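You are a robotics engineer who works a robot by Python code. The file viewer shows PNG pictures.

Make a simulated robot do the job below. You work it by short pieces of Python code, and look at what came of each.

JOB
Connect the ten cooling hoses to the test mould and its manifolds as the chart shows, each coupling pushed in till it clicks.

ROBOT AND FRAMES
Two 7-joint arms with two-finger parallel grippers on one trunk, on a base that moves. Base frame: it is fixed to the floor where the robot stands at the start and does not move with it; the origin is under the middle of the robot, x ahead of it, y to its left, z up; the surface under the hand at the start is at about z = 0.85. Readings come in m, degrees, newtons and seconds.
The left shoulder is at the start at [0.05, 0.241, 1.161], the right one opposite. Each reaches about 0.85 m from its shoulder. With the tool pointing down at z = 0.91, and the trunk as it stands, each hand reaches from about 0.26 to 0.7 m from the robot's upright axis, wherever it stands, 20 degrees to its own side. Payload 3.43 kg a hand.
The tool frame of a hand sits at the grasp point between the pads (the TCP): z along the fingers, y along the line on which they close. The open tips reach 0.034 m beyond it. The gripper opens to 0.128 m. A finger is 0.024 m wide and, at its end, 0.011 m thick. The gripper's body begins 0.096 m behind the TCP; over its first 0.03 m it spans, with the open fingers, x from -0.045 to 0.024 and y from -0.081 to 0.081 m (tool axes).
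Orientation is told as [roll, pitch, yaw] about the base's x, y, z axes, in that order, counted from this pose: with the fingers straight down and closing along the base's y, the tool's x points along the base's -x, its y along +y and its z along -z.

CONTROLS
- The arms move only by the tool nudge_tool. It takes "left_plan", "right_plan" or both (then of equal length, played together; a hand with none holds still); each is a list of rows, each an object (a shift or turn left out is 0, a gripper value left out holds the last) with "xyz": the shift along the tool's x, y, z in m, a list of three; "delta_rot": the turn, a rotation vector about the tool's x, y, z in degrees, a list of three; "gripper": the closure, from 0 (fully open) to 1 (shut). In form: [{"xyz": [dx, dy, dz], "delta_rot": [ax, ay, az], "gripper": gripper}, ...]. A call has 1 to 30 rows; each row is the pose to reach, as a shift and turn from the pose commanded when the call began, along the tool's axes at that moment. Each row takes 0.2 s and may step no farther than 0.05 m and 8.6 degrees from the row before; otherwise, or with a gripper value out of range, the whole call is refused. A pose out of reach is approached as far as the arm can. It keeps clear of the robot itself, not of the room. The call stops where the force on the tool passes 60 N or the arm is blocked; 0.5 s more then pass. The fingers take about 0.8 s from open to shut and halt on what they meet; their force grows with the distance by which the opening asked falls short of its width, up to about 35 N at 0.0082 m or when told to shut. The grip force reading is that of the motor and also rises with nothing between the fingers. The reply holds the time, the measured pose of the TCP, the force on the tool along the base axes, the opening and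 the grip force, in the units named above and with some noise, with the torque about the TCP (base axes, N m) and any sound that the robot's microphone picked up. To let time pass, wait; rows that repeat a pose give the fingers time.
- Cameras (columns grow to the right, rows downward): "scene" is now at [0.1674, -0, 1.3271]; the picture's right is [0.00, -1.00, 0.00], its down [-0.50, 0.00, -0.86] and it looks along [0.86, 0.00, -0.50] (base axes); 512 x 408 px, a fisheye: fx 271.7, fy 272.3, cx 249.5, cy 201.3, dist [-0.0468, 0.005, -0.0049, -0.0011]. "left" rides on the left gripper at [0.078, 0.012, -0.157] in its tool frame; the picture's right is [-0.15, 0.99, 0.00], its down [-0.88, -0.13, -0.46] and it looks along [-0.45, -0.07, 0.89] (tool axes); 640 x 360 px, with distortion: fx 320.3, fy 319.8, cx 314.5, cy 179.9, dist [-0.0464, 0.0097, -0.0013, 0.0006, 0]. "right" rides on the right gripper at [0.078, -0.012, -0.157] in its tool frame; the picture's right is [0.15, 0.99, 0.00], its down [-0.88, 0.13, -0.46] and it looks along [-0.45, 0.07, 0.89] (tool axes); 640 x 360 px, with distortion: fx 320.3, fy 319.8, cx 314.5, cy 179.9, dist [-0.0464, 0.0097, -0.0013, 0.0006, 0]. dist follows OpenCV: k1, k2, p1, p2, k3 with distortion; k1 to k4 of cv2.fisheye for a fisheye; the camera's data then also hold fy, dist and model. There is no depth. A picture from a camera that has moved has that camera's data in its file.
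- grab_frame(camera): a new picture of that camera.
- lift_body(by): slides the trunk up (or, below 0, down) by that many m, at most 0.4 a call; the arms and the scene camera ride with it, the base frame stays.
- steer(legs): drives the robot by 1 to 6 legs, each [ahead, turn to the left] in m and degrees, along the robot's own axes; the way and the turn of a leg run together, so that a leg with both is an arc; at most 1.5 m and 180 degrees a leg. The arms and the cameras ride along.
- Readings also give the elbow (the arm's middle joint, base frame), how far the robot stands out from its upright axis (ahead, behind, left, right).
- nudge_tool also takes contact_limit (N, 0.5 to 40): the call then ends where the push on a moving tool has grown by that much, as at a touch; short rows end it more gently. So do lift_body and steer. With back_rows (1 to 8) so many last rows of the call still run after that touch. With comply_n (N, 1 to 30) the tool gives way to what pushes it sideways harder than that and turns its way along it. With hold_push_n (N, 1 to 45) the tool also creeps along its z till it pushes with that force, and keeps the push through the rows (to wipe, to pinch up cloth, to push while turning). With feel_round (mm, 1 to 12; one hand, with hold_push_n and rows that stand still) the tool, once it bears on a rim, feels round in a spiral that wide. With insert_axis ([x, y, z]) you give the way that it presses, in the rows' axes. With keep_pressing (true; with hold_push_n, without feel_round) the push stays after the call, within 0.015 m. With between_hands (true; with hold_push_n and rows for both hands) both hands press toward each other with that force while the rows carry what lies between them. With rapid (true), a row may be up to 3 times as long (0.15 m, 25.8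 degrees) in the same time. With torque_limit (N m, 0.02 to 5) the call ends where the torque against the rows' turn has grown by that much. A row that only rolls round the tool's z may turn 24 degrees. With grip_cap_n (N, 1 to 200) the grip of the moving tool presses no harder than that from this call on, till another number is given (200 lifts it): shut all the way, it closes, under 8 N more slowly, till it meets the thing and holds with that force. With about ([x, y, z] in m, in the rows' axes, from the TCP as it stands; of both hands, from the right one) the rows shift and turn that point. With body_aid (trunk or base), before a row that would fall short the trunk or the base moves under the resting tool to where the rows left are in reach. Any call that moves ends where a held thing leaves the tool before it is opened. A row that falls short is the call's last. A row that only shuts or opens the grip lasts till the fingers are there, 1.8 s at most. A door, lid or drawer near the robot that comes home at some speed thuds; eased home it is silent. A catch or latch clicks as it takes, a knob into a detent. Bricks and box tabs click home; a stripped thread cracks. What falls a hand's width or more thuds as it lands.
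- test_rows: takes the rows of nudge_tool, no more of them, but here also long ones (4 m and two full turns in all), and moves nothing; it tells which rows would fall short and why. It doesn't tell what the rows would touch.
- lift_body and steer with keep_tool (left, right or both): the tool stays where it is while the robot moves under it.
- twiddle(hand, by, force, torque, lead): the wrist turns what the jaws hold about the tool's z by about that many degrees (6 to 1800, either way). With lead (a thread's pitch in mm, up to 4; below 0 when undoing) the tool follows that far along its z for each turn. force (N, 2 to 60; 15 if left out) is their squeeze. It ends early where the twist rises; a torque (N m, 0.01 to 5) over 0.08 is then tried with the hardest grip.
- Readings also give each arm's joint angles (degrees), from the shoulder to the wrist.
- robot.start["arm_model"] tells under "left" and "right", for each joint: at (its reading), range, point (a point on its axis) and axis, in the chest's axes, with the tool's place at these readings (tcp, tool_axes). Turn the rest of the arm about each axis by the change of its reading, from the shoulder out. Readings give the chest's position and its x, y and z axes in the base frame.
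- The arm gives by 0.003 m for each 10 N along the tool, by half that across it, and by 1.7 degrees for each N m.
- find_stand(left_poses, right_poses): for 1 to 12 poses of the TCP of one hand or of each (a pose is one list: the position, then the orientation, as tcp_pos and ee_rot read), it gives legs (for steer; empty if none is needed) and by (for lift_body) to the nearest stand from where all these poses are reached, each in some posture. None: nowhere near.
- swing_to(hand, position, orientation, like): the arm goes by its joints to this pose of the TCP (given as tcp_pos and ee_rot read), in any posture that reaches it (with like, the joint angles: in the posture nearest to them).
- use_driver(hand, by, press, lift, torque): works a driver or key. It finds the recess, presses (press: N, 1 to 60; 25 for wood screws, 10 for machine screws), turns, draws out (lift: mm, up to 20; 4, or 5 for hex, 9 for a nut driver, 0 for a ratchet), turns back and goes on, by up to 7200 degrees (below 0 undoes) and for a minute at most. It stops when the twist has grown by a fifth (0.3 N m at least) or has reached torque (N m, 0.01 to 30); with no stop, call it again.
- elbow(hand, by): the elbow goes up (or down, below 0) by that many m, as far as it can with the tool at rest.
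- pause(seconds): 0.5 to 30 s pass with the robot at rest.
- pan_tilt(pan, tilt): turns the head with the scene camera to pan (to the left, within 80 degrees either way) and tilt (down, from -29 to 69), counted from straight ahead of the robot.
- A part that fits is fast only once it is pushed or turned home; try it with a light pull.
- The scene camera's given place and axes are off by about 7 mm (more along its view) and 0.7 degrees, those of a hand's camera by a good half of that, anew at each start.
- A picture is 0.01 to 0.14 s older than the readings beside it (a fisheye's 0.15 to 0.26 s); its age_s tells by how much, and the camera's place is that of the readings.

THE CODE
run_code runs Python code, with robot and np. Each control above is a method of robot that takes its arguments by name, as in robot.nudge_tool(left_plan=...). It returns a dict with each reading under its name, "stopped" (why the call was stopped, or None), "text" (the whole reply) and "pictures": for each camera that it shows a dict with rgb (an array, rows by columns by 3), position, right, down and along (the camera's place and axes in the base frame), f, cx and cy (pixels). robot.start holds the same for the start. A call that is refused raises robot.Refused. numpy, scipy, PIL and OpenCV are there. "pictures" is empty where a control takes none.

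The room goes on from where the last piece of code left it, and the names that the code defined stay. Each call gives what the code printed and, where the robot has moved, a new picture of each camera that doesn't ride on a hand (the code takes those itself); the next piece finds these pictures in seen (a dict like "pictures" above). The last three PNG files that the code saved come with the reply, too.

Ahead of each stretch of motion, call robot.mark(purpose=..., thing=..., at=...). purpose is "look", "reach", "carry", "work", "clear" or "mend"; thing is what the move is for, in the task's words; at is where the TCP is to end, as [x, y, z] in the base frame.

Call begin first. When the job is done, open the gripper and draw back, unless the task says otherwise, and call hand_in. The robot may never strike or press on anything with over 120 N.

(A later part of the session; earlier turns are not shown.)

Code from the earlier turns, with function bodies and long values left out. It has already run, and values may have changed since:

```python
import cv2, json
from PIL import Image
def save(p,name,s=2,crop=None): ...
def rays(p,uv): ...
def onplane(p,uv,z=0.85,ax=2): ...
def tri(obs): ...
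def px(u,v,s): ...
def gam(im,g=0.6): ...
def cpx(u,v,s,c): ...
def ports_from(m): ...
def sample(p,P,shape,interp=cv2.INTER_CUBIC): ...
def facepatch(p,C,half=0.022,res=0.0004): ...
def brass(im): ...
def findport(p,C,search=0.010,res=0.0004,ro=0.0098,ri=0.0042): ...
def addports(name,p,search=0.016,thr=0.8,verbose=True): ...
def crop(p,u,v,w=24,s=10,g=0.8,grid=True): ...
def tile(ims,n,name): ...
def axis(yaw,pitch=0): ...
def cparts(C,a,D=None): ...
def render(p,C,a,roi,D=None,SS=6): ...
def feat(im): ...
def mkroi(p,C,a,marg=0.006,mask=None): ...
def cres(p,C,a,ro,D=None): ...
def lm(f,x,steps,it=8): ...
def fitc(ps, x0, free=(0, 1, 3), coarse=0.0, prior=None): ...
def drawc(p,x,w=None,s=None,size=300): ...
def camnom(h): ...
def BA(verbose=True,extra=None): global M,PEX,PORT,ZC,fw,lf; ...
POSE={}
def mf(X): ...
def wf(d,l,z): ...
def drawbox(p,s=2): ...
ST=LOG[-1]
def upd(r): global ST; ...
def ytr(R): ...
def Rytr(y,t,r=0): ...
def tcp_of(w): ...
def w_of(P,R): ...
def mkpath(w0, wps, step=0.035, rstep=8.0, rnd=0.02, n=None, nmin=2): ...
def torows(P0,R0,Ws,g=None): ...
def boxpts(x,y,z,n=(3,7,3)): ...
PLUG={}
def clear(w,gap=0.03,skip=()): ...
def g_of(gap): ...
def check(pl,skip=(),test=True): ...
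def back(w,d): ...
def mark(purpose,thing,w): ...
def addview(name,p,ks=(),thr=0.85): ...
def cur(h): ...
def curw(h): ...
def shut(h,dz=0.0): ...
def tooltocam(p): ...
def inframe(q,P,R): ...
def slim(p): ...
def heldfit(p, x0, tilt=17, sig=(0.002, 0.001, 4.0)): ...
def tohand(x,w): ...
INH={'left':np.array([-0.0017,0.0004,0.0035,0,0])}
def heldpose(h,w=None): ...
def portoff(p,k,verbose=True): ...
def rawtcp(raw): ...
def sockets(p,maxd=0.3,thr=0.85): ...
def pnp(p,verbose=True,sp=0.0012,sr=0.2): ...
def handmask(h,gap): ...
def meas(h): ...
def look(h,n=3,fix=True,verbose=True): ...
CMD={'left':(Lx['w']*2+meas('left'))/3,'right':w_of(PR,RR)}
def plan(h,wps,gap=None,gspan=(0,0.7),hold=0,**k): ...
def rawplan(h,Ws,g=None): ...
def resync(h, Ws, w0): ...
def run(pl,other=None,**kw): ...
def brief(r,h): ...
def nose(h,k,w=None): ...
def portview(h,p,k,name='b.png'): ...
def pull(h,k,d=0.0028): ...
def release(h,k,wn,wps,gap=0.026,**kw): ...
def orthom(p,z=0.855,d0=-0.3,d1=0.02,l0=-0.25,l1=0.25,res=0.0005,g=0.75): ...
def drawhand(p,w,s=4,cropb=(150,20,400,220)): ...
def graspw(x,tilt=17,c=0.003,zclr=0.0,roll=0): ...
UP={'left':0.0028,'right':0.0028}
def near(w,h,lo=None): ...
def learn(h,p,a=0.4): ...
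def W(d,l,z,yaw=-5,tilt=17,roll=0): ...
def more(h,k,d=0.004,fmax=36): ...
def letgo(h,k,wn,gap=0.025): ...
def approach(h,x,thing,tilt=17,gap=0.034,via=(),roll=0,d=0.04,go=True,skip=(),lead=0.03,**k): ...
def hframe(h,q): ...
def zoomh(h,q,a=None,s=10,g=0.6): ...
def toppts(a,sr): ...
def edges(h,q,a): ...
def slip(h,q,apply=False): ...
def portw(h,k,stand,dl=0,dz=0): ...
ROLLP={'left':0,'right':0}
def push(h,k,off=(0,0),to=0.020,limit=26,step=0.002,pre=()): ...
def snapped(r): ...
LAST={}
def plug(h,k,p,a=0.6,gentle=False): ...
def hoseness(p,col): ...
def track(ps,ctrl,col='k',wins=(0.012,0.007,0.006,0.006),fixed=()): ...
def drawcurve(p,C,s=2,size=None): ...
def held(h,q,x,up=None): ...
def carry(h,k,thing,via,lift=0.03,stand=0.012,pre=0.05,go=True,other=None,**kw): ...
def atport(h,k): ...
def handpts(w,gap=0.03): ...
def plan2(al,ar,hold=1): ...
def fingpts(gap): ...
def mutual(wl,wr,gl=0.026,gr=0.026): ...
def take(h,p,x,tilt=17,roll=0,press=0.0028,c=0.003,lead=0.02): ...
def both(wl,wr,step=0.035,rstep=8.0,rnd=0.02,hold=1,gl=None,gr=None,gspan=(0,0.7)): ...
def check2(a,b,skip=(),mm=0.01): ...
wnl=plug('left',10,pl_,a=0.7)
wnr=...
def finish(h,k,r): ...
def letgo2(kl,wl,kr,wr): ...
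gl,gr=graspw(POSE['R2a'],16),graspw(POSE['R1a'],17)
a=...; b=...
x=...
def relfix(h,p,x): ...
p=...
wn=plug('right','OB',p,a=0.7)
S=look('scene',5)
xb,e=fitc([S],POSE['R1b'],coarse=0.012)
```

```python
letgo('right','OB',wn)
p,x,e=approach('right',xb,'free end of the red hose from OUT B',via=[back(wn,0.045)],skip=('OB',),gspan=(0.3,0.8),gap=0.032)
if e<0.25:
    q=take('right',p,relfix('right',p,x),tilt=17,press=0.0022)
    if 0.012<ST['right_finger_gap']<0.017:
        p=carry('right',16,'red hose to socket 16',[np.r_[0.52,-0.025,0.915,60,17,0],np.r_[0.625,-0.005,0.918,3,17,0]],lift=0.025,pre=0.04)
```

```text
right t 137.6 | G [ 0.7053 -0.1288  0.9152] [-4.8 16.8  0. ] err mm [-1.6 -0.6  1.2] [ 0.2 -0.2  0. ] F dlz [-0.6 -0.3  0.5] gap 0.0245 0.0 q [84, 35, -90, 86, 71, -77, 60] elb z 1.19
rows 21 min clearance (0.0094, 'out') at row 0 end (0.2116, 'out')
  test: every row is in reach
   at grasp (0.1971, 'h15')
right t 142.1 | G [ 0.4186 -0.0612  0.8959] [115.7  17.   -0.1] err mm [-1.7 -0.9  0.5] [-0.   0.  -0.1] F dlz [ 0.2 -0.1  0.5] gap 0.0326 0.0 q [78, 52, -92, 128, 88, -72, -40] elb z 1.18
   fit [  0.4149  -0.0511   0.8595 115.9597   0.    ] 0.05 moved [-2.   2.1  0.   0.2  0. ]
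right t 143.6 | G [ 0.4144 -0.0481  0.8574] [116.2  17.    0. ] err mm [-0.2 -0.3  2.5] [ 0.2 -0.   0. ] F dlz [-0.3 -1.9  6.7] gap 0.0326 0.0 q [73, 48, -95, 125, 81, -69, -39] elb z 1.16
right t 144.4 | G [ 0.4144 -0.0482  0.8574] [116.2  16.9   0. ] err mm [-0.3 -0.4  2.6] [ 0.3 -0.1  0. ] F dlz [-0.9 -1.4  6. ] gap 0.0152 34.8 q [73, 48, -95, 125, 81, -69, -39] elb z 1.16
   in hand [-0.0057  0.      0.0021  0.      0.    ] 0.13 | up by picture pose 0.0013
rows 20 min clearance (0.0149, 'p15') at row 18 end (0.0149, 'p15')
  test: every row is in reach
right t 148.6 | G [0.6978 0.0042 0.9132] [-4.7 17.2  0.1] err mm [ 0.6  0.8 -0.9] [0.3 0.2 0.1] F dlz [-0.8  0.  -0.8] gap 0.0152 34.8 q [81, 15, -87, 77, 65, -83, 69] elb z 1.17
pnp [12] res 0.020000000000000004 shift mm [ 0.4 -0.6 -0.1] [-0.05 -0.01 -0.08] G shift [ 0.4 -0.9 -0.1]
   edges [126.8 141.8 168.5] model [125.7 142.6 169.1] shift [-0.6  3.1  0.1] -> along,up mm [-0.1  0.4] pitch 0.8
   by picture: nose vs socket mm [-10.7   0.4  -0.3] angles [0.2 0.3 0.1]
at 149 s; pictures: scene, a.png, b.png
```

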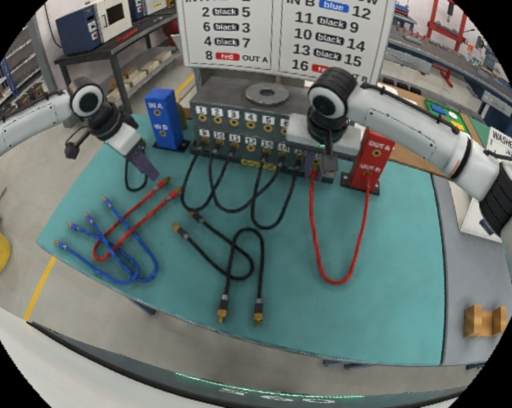

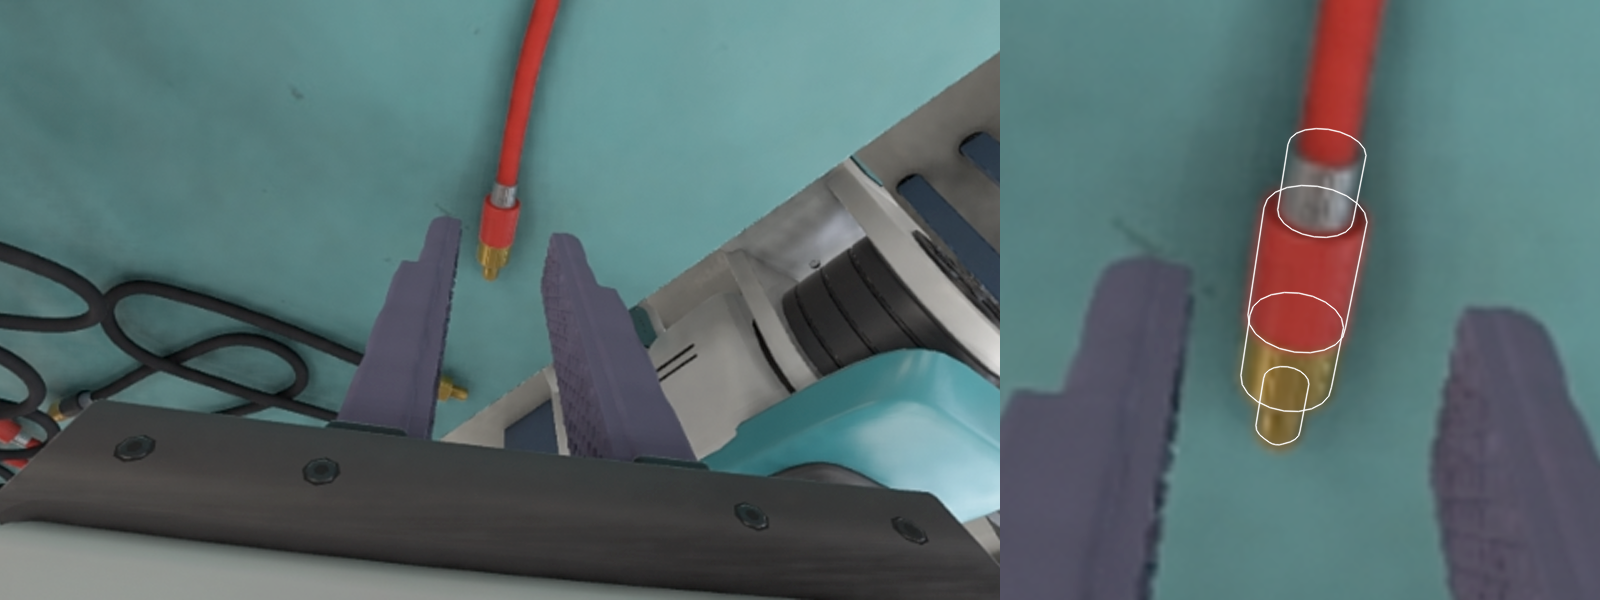

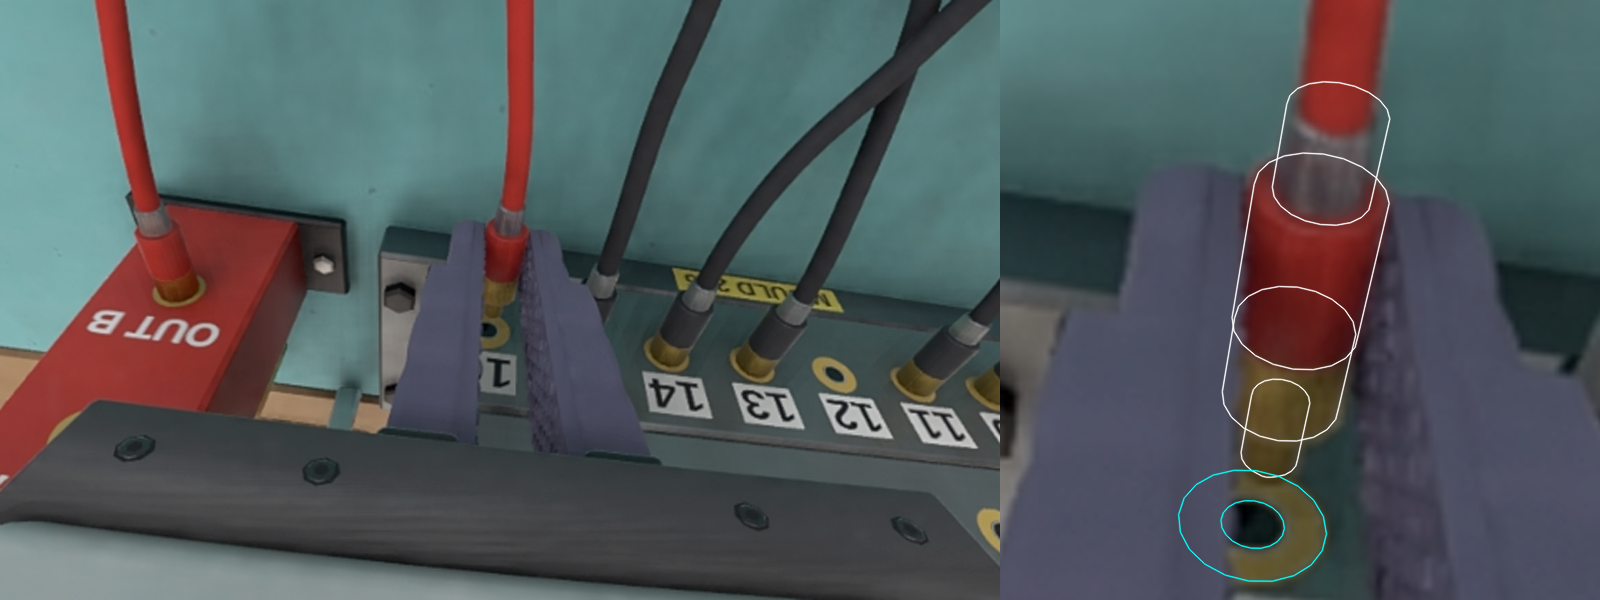

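```python
wn=plug('right',16,p,a=0.6);print(wn)
S=look('scene',8);Ll=look('left',5);save(gam(S['rgb'],0.8),'a.png',7,(30,130,250,310));save(gam(Ll['rgb'],0.8),'c.png',2)
```

```text
right t 152.0 | G [0.7199 0.0025 0.9141] [-5.1 15.7 -0.3] err mm [-9.1  1.8  0. ] [-0.1 -1.3 -0.3] F dlz [-16.7  -4.    2.1] gap 0.0152 35.0 q [81, 12, -86, 67, 67, -82, 63] elb z 1.18
    ['heard: snap']
   nose vs socket mm [10.8  1.  -0.6] torque [-0.08, 0.37, -0.14]
right t 152.7 | G [0.7196 0.0024 0.9141] [-5.1 17.2  0. ] err mm [2.6 0.7 0. ] [-0.1  0.2  0. ] F dlz [ 5.4  1.8 -1.6] gap 0.0152 34.6 q [81, 13, -86, 70, 65, -82, 65] elb z 1.18
   pull 5.4 N, nose [10.4  0.9  0.2]
pnp [12] res 0.020000000000000004 shift mm [ 0.5 -1.4 -0.7] [-0.16  0.02 -0.14] G shift [ 0.5 -2.1 -0.8]
   by picture: nose vs socket mm [11.3 -0.8  1. ] angles [-0.3  0.3 -0.1]
[ 0.7198  0.0015  0.9141 -5.0157 17.      0.    ]
pnp ['IB'] res 0.020000000000000004 shift mm [0.1 0.8 0. ] [ 0.06 -0.01  0.1 ] G shift [ 0.3  1.1 -0. ]
at 153 s; pictures: scene, b.png, a.png, c.png
```

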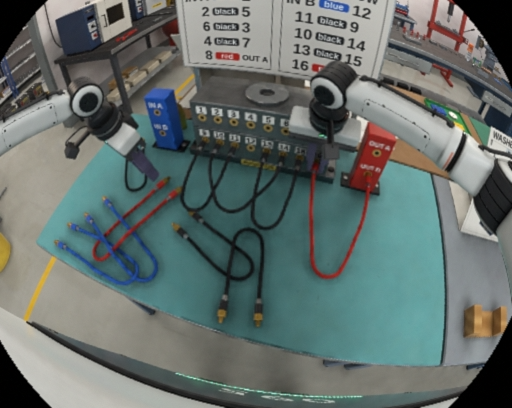

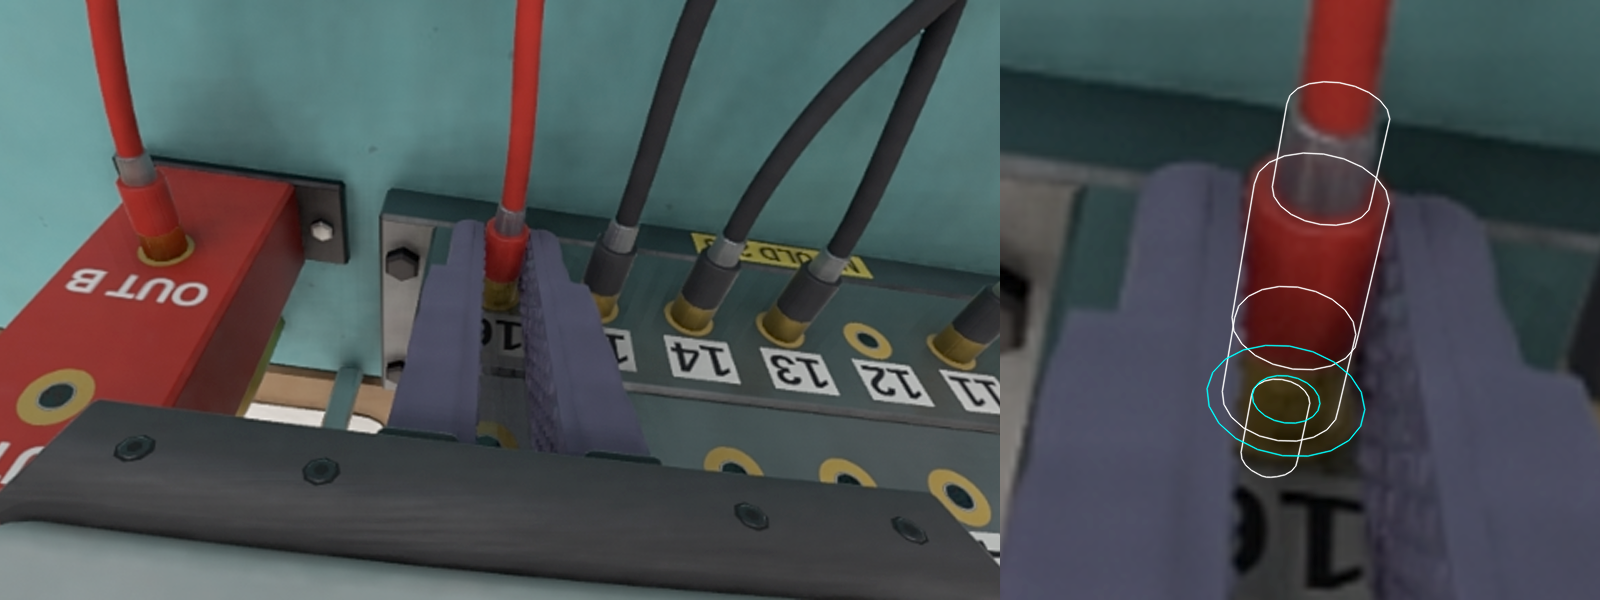

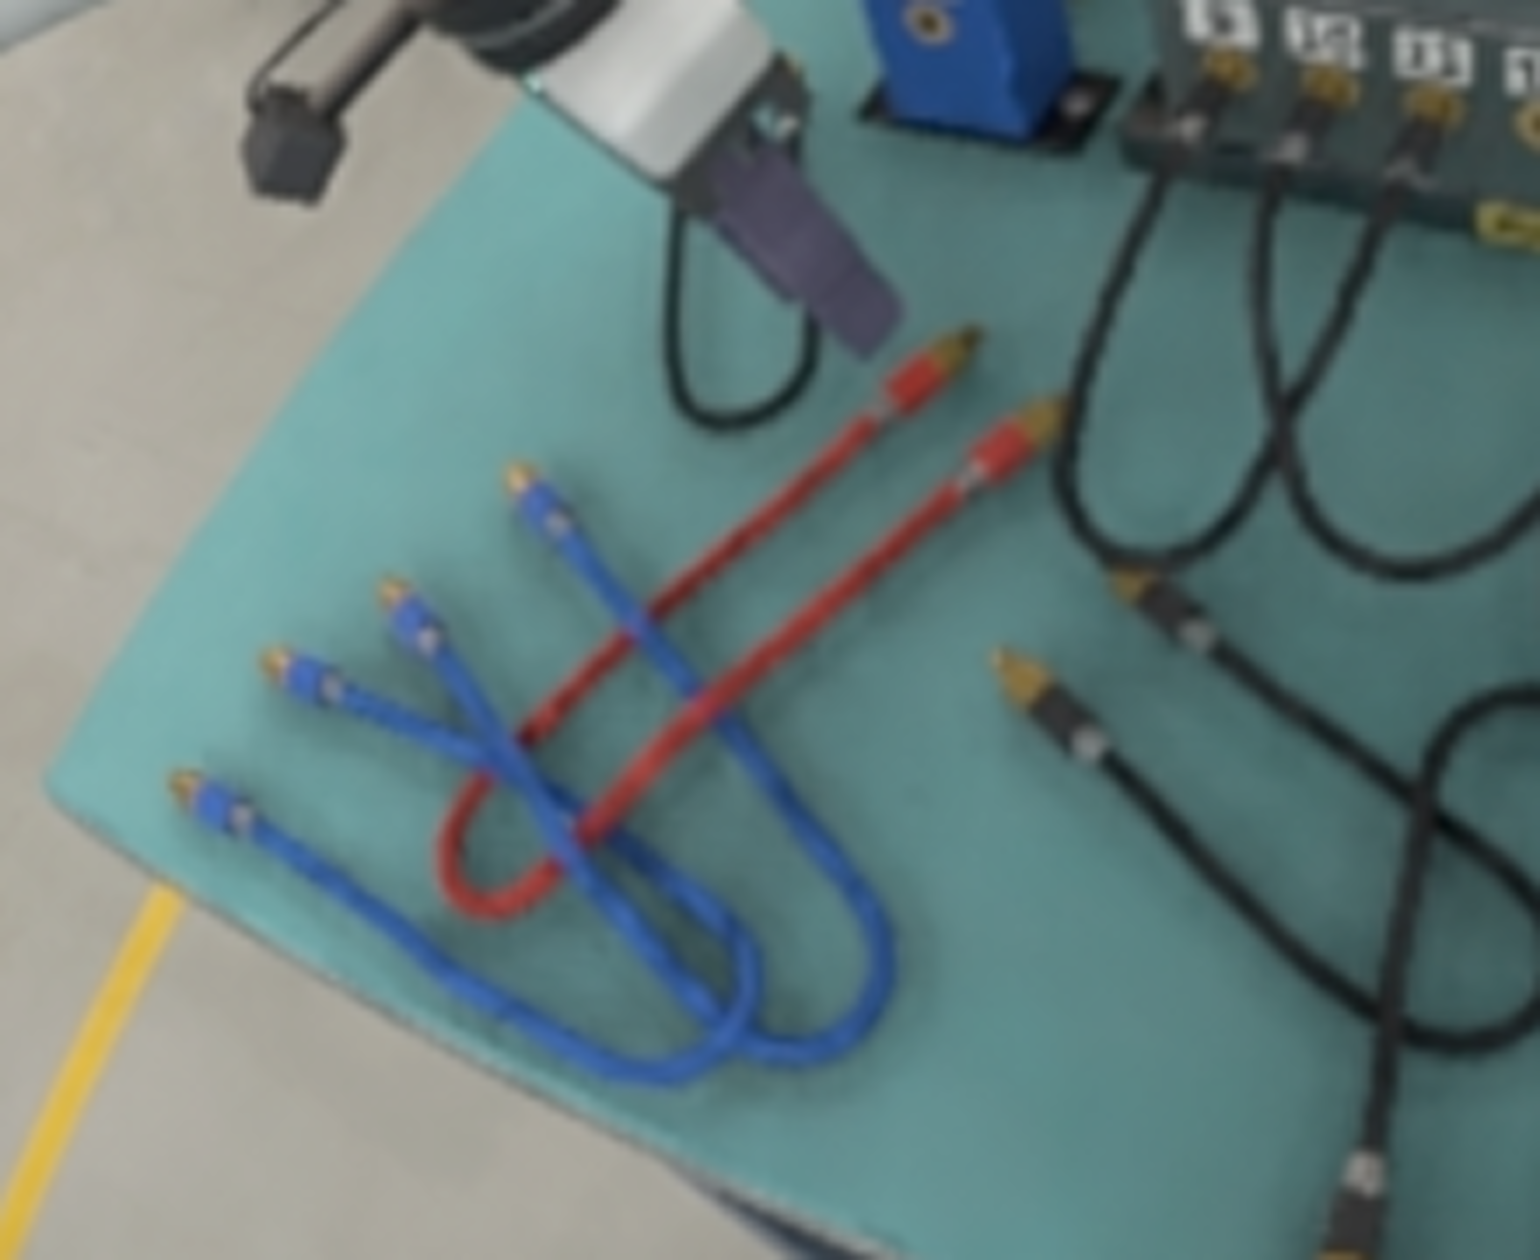

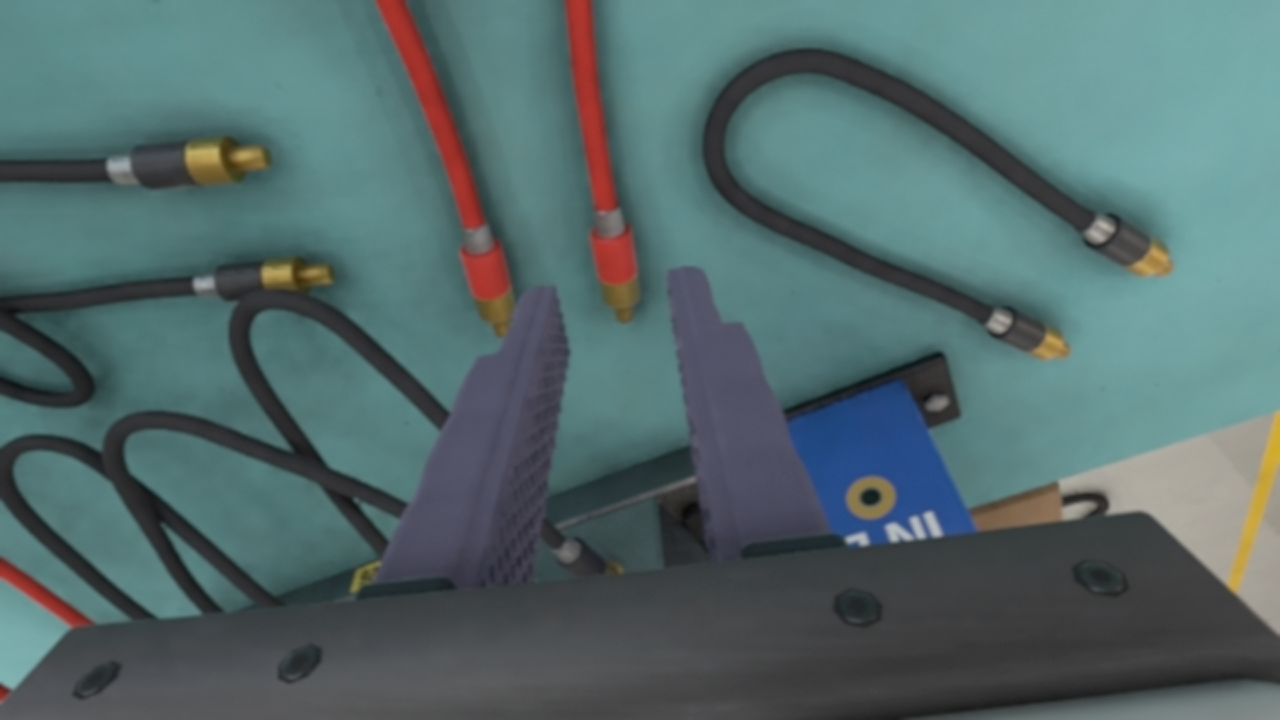

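```python
letgo('right',16,wn)
x,e=fitc([Ll],POSE['R2a'],coarse=0.003);print(x,e);learn('left',Ll)
wr=np.r_[0.58,-0.22,1.0,-15,17,0]
pl=plan('right',[back(wn,0.05),wr],gap=0.03,gspan=(0.4,0.9));check(pl,(16,));mark('clear','coupling in socket 16',wr);run(pl)
mark('reach','left coupling of the second red hose',graspw(x));q=take('left',Ll,x,tilt=16,press=0.0022)
if 0.012<ST['left_finger_gap']<0.017:
    w0=CMD['left'];w1=np.r_[0.69,0.352,0.885,-20,16,0];w2=np.r_[0.675,0.365,1.09,-20,30,0]
    pl=plan('left',[w1,w2],step=0.028);c=check(pl)
    if c>0.003:
        mark('carry','red hose out of the heap',w2);run(pl)
        S=look('scene',5);save(gam(S['rgb'],0.8),'a.png',5,(20,60,290,310))
```

```text
right t 153.5 | G [0.7184 0.0013 0.9144] [-5.2 16.8 -0. ] err mm [-1.4 -0.2  0.3] [-0.2 -0.2 -0. ] F dlz [-0.1  0.2 -0.4] gap 0.0249 0.0 q [81, 13, -86, 70, 66, -82, 64] elb z 1.18
[  0.64     0.369    0.8595 -26.2313   0.    ] 0.029316862058866466
rows 11 min clearance (0.0079, 'mould') at row 0 end (0.1158, 'hOB')
  test: every row is in reach
right t 156.3 | G [ 0.5797 -0.2212  1.0005] [-14.8  16.7  -0.2] err mm [-0.3 -1.2  0.5] [ 0.2 -0.3 -0.2] F dlz [ 0.5 -0.8  0.3] gap 0.0299 0.1 q [84, 60, -78, 119, 75, -93, 73] elb z 1.21
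left t 158.0 | G [0.6424 0.3679 0.8564] [-26.4  15.7  -0.1] err mm [-0.9  0.6  1.7] [-0.1 -0.3 -0.1] F dlz [-1.1  0.4  1.1] gap 0.0323 0.0 q [86, 57, -105, 92, 85, -56, 9] elb z 1.21
left t 159.0 | G [0.6426 0.3682 0.8564] [-26.3  15.8   0. ] err mm [-0.8  0.9  1.7] [-0.1 -0.2  0. ] F dlz [-0.1  0.6  2.6] gap 0.0148 35.4 q [86, 57, -105, 92, 85, -56, 9] elb z 1.21
   in hand [-0.0028  0.0003  0.0028  0.      0.    ] 0.11 | up by picture pose 0.0014
rows 12 min clearance (0.0429, 'h9') at row 3 end (0.1009, 'in')
  test: every row is in reach
left t 162.3 | G [0.674  0.3658 1.0913] [-20.1  29.8  -0.2] err mm [-1.   0.8  1.3] [-0.1 -0.2 -0.2] F dlz [ 0.2  0.1 -0.2] gap 0.0148 35.3 q [107, 64, -95, 99, 92, -70, 15] elb z 1.27
at 163 s; pictures: scene, b.png, a.png
```

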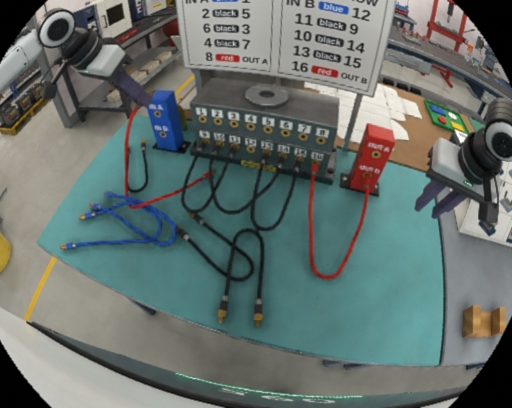

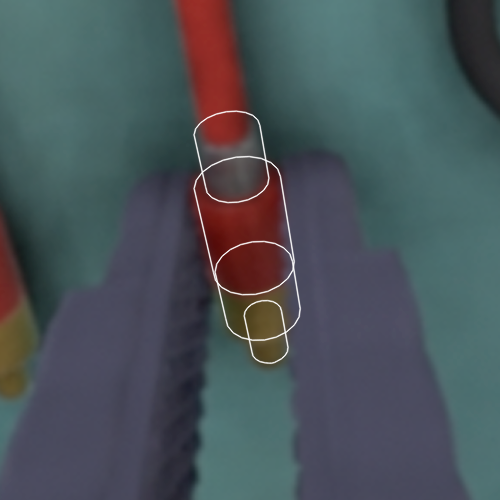

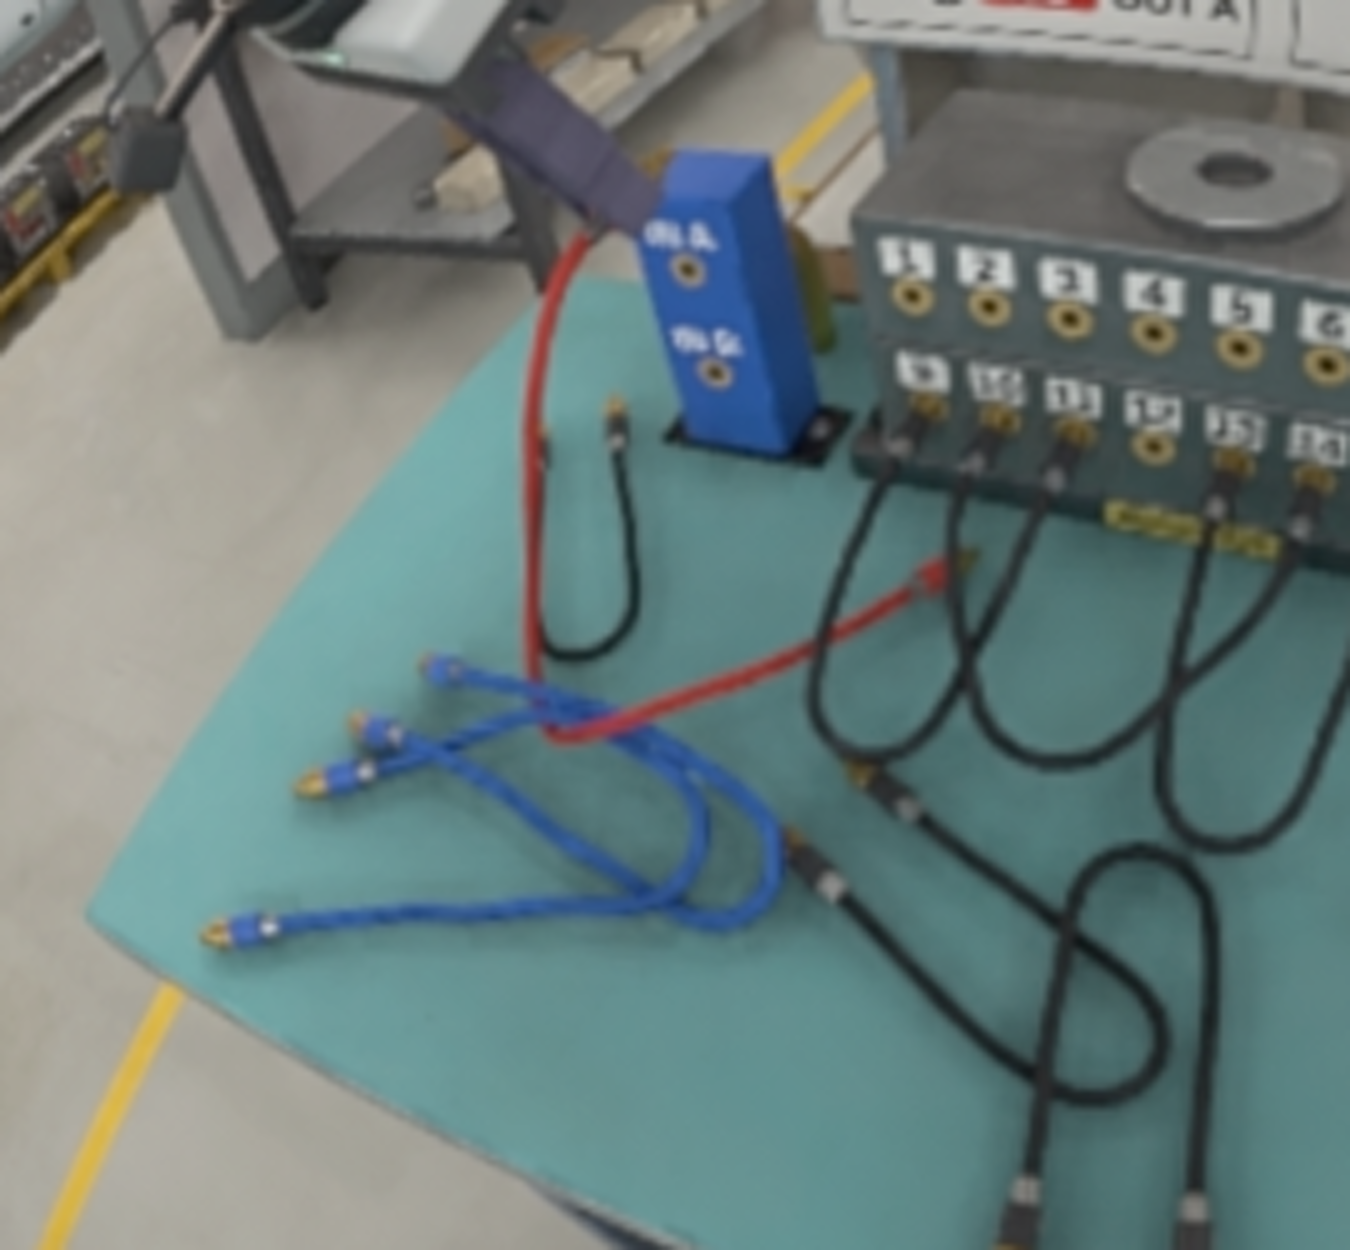

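```python
S=look('scene',16);Ll=look('left',4);Rr=look('right',6)
im=S['rgb'].astype(np.float32);sh=np.clip(im+1.0*(im-cv2.GaussianBlur(im,(0,0),1.2)),0,255).astype(np.uint8)
save(gam(sh,0.8),'a.png',12,(70,170,200,260));save(gam(Ll['rgb'],0.8),'b.png',2);save(gam(Rr['rgb'],0.8),'c.png',2)
```

```text
pnp [2, 3, 4, 'IB', 'IA'] res 0.1 shift mm [ 1.3 -1.2 -0.3] [ 0.   -0.06  0.06] G shift [ 1.5 -1.  -0.1]
pnp [7, 8] res 0.1 shift mm [ 0.7 -0.1  0.2] [-0.04 -0.07 -0.11] G shift [ 0.8 -0.4  0.3]
at 163 s; pictures: a.png, b.png, c.png
```

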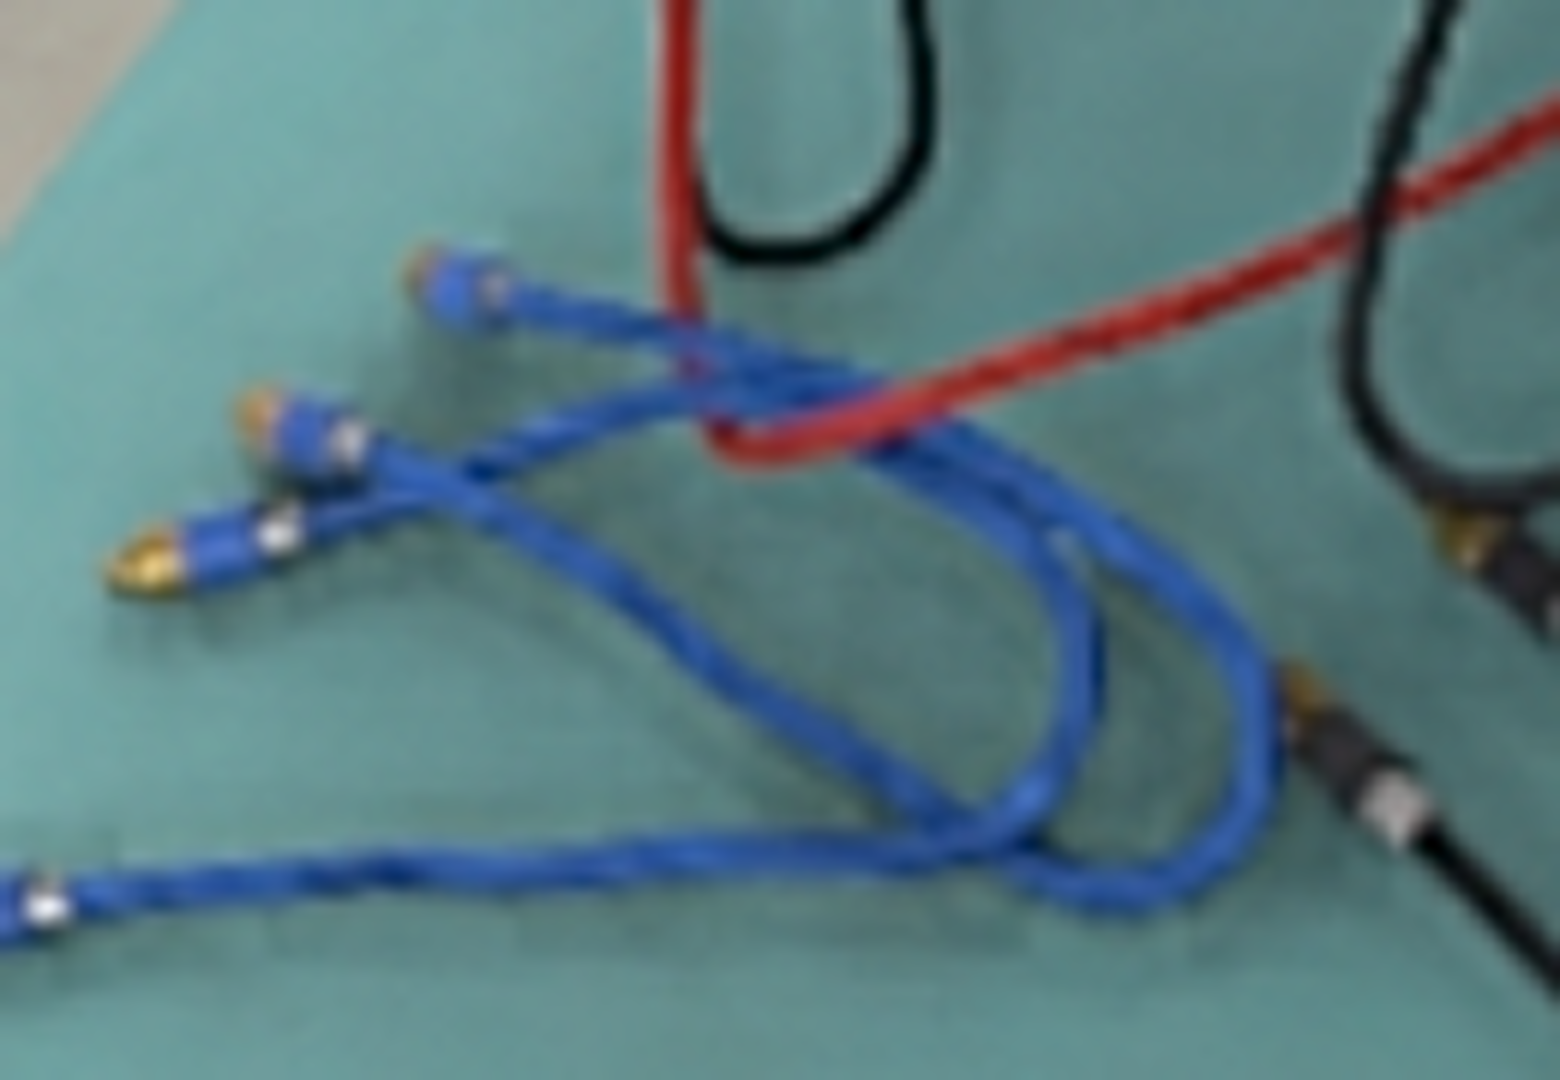

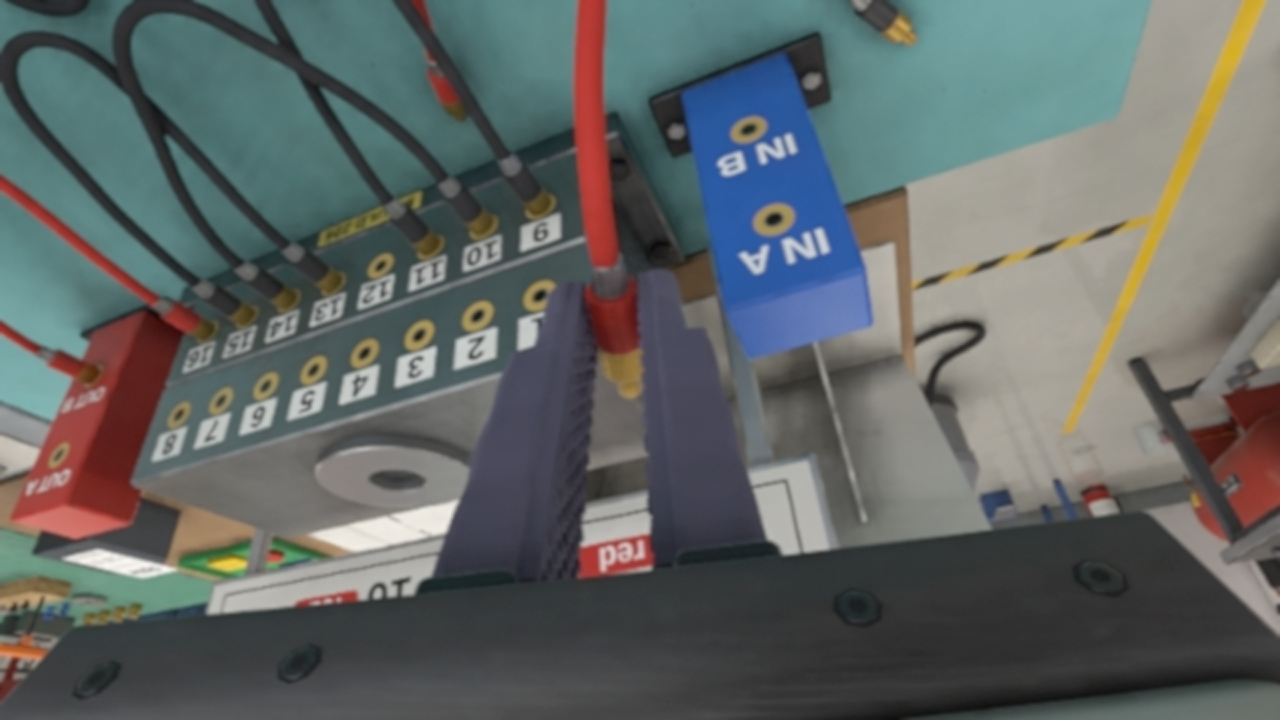

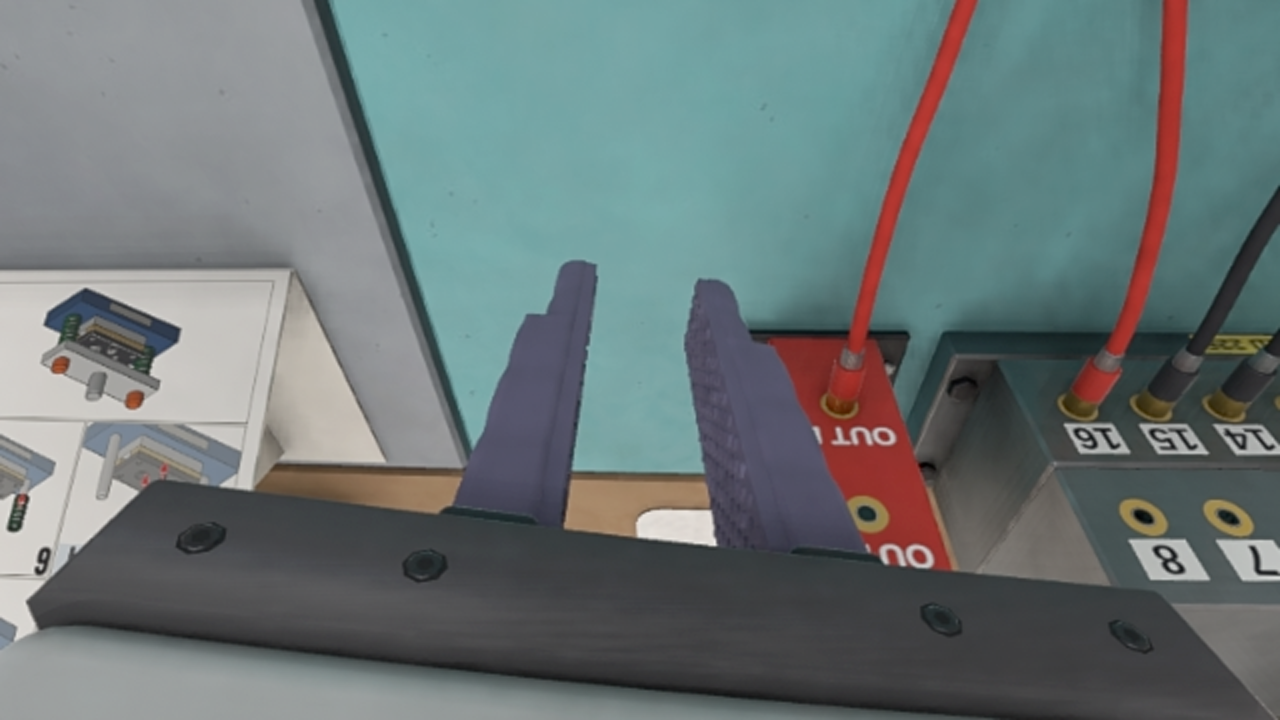

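```python
c=(70,170)
fb=tri([(S,cpx(918,585,5,(20,60))),(Ll,px(433,68,2))]);print('B ferrule',fb)
d=rays(S,[cpx(740,450,12,c)])[0];fa=heldpose('left');fa=fa[:3]-0.02*axis(*fa[3:])
for z in(0.86,0.88,0.90,0.92,0.94,0.96):
    X=S['position']+d*(z-S['position'][2])/d[2];print(z,X,'to B %.3f to A %.3f'%(np.linalg.norm(X-fb[0]),np.linalg.norm(X-fa)))
for nm,uv in dict(Baa=(450,280),Bab=(300,425),Bba=(215,550),bendA=(1270,780),bendB=(1090,680),cross=(990,850),Bbb=(45,905)).items(): print(nm,onplane(S,[cpx(*uv,12,c)],0.86),onplane(S,[cpx(*uv,12,c)],0.89))
print(onplane(S,[cpx(88,912,5,(20,60))],0.85))
```

```text
B ferrule (array([0.6783, 0.2625, 0.873 ]), [[-0.0, 0.1], [0.0, 0.2]])
0.86 [0.5619 0.4188 0.86  ] to B 0.195 to A 0.249
0.88 [0.55   0.4044 0.88  ] to B 0.191 to A 0.234
0.9 [0.538 0.39  0.9  ] to B 0.191 to A 0.221
0.92 [0.5261 0.3756 0.92  ] to B 0.195 to A 0.210
0.94 [0.5142 0.3613 0.94  ] to B 0.203 to A 0.203
0.96 [0.5023 0.3469 0.96  ] to B 0.214 to A 0.199
Baa [[0.5891 0.5153 0.86  ]] [[0.5696 0.4879 0.89  ]]
Bab [[0.5445 0.5337 0.86  ]] [[0.5277 0.5052 0.89  ]]
Bba [[0.5096 0.538  0.86  ]] [[0.4949 0.5093 0.89  ]]
bendA [[0.5154 0.2784 0.86  ]] [[0.5003 0.2653 0.89  ]]
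bendB [[0.5278 0.3208 0.86  ]] [[0.512  0.3052 0.89  ]]
cross [[0.4888 0.3264 0.86  ]] [[0.4753 0.3104 0.89  ]]
Bbb [[0.4199 0.5345 0.86  ]] [[0.4106 0.5059 0.89  ]]
[[0.3902 0.6864 0.85  ]]
at 163 s; pictures: none, as the robot has not moved
```

```python
w3=np.r_[0.645,0.455,1.07,-33,30,0]
pl=plan('left',[w3],step=0.02);check(pl);mark('carry','red hose out of the heap',w3);run(pl)
def heap(name='a.png',box=(30,140,230,280),s=8):
    S=look('scene',8);im=S['rgb'].astype(np.float32);sh=np.clip(im+0.8*(im-cv2.GaussianBlur(im,(0,0),1.2)),0,255).astype(np.uint8);save(gam(sh,0.8),name,s,box);return S
S=heap()
```

```text
rows 7 min clearance (0.1014, 'in') at row 0 end (0.1221, 'in')
  test: every row is in reach
left t 164.8 | G [0.6443 0.455  1.0704] [-33.   30.1  -0.3] err mm [-0.7  0.   0.4] [ 0.   0.1 -0.3] F dlz [-0.1 -0.1 -0.3] gap 0.0148 34.6 q [102, 75, -92, 91, 103, -72, -19] elb z 1.25
at 165 s; pictures: scene, a.png
```

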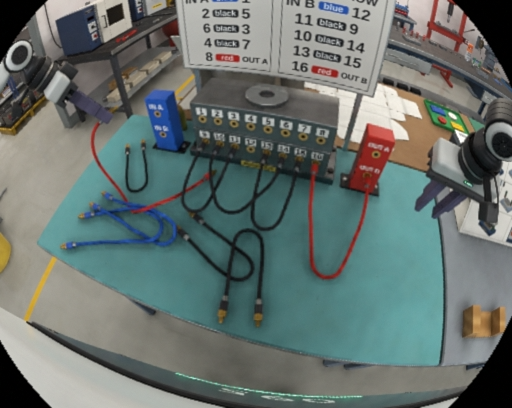

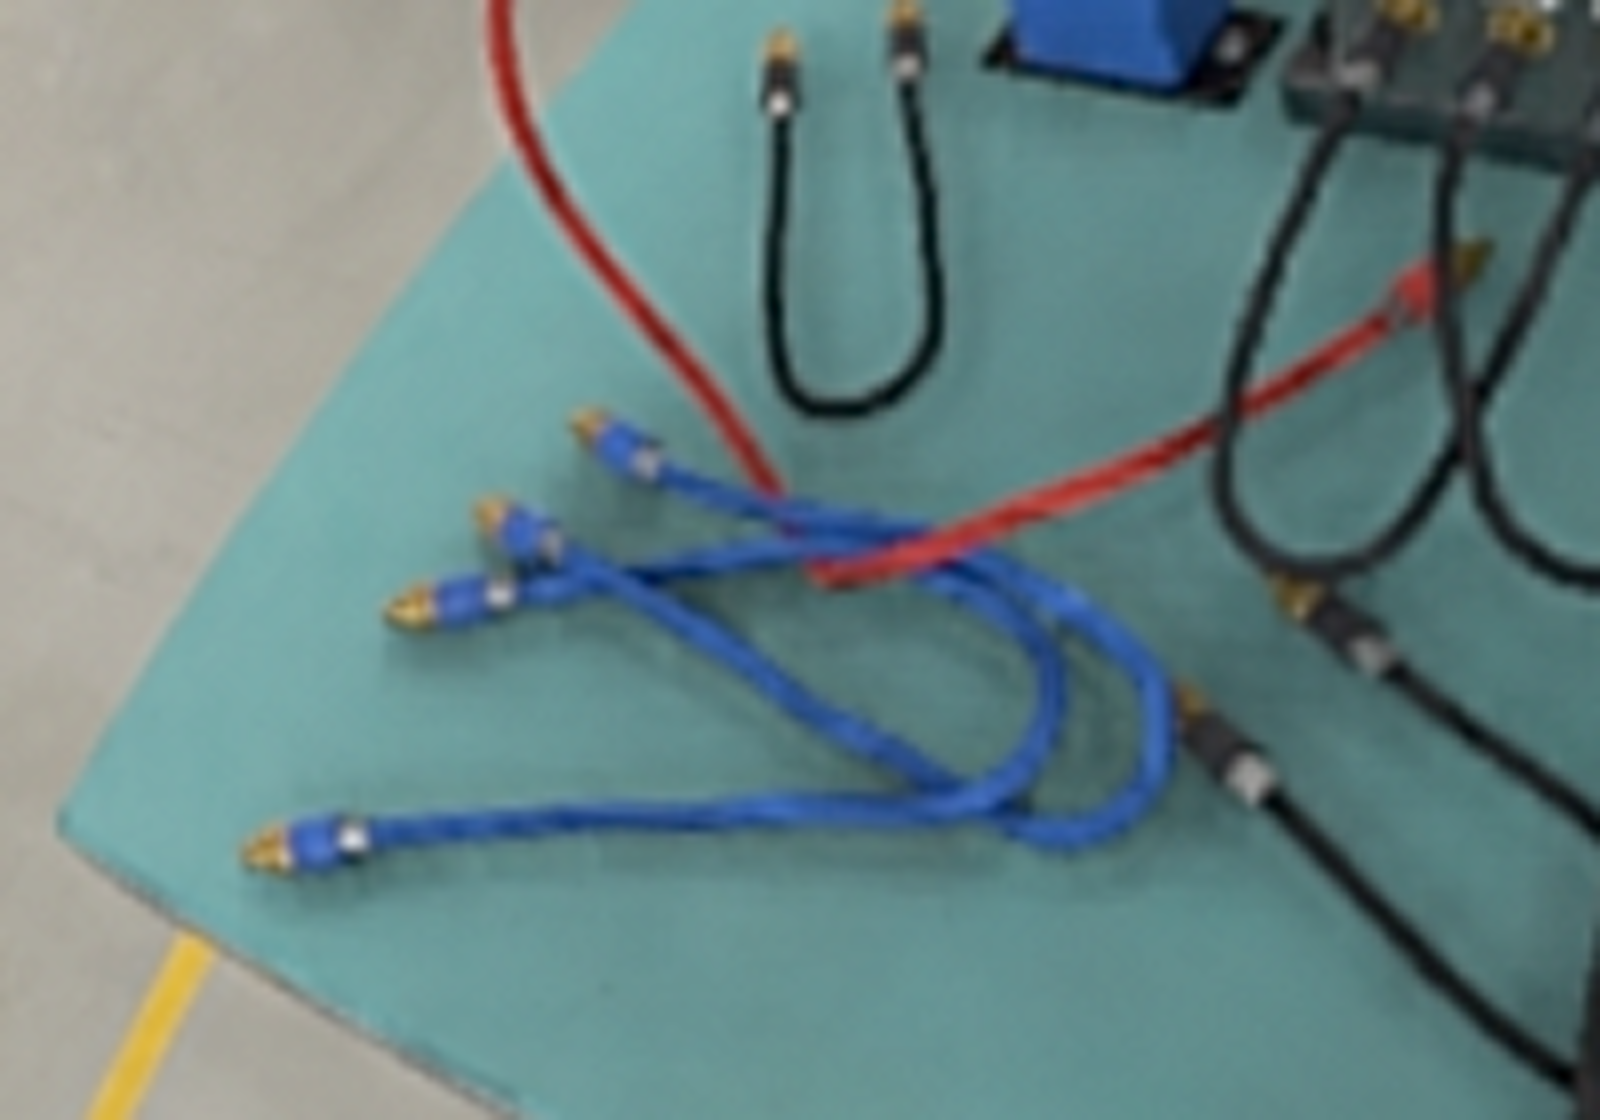

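```python
w4=np.r_[0.615,0.575,0.985,30,20,0];w5=np.r_[0.60,0.665,0.955,65,17,0]
pl=plan('left',[w4,w5],step=0.025);check(pl)
if 'every' in pl['test']['text']:
    mark('carry','red hose out of the heap',w5);run(pl);S=heap(box=(0,120,230,280),s=7)
```

```text
rows 15 min clearance (0.1232, 'in') at row 0 end (0.2031, 'in')
  test: every row is in reach
left t 168.2 | G [0.5991 0.6658 0.9562] [65.  16.9  0.1] err mm [-0.9  0.8  1.2] [-0.  -0.1  0.1] F dlz [ 0.3 -0.2 -0.8] gap 0.0148 35.6 q [97, 71, -102, 73, 78, -78, 68] elb z 1.24
at 169 s; pictures: scene, a.png
```

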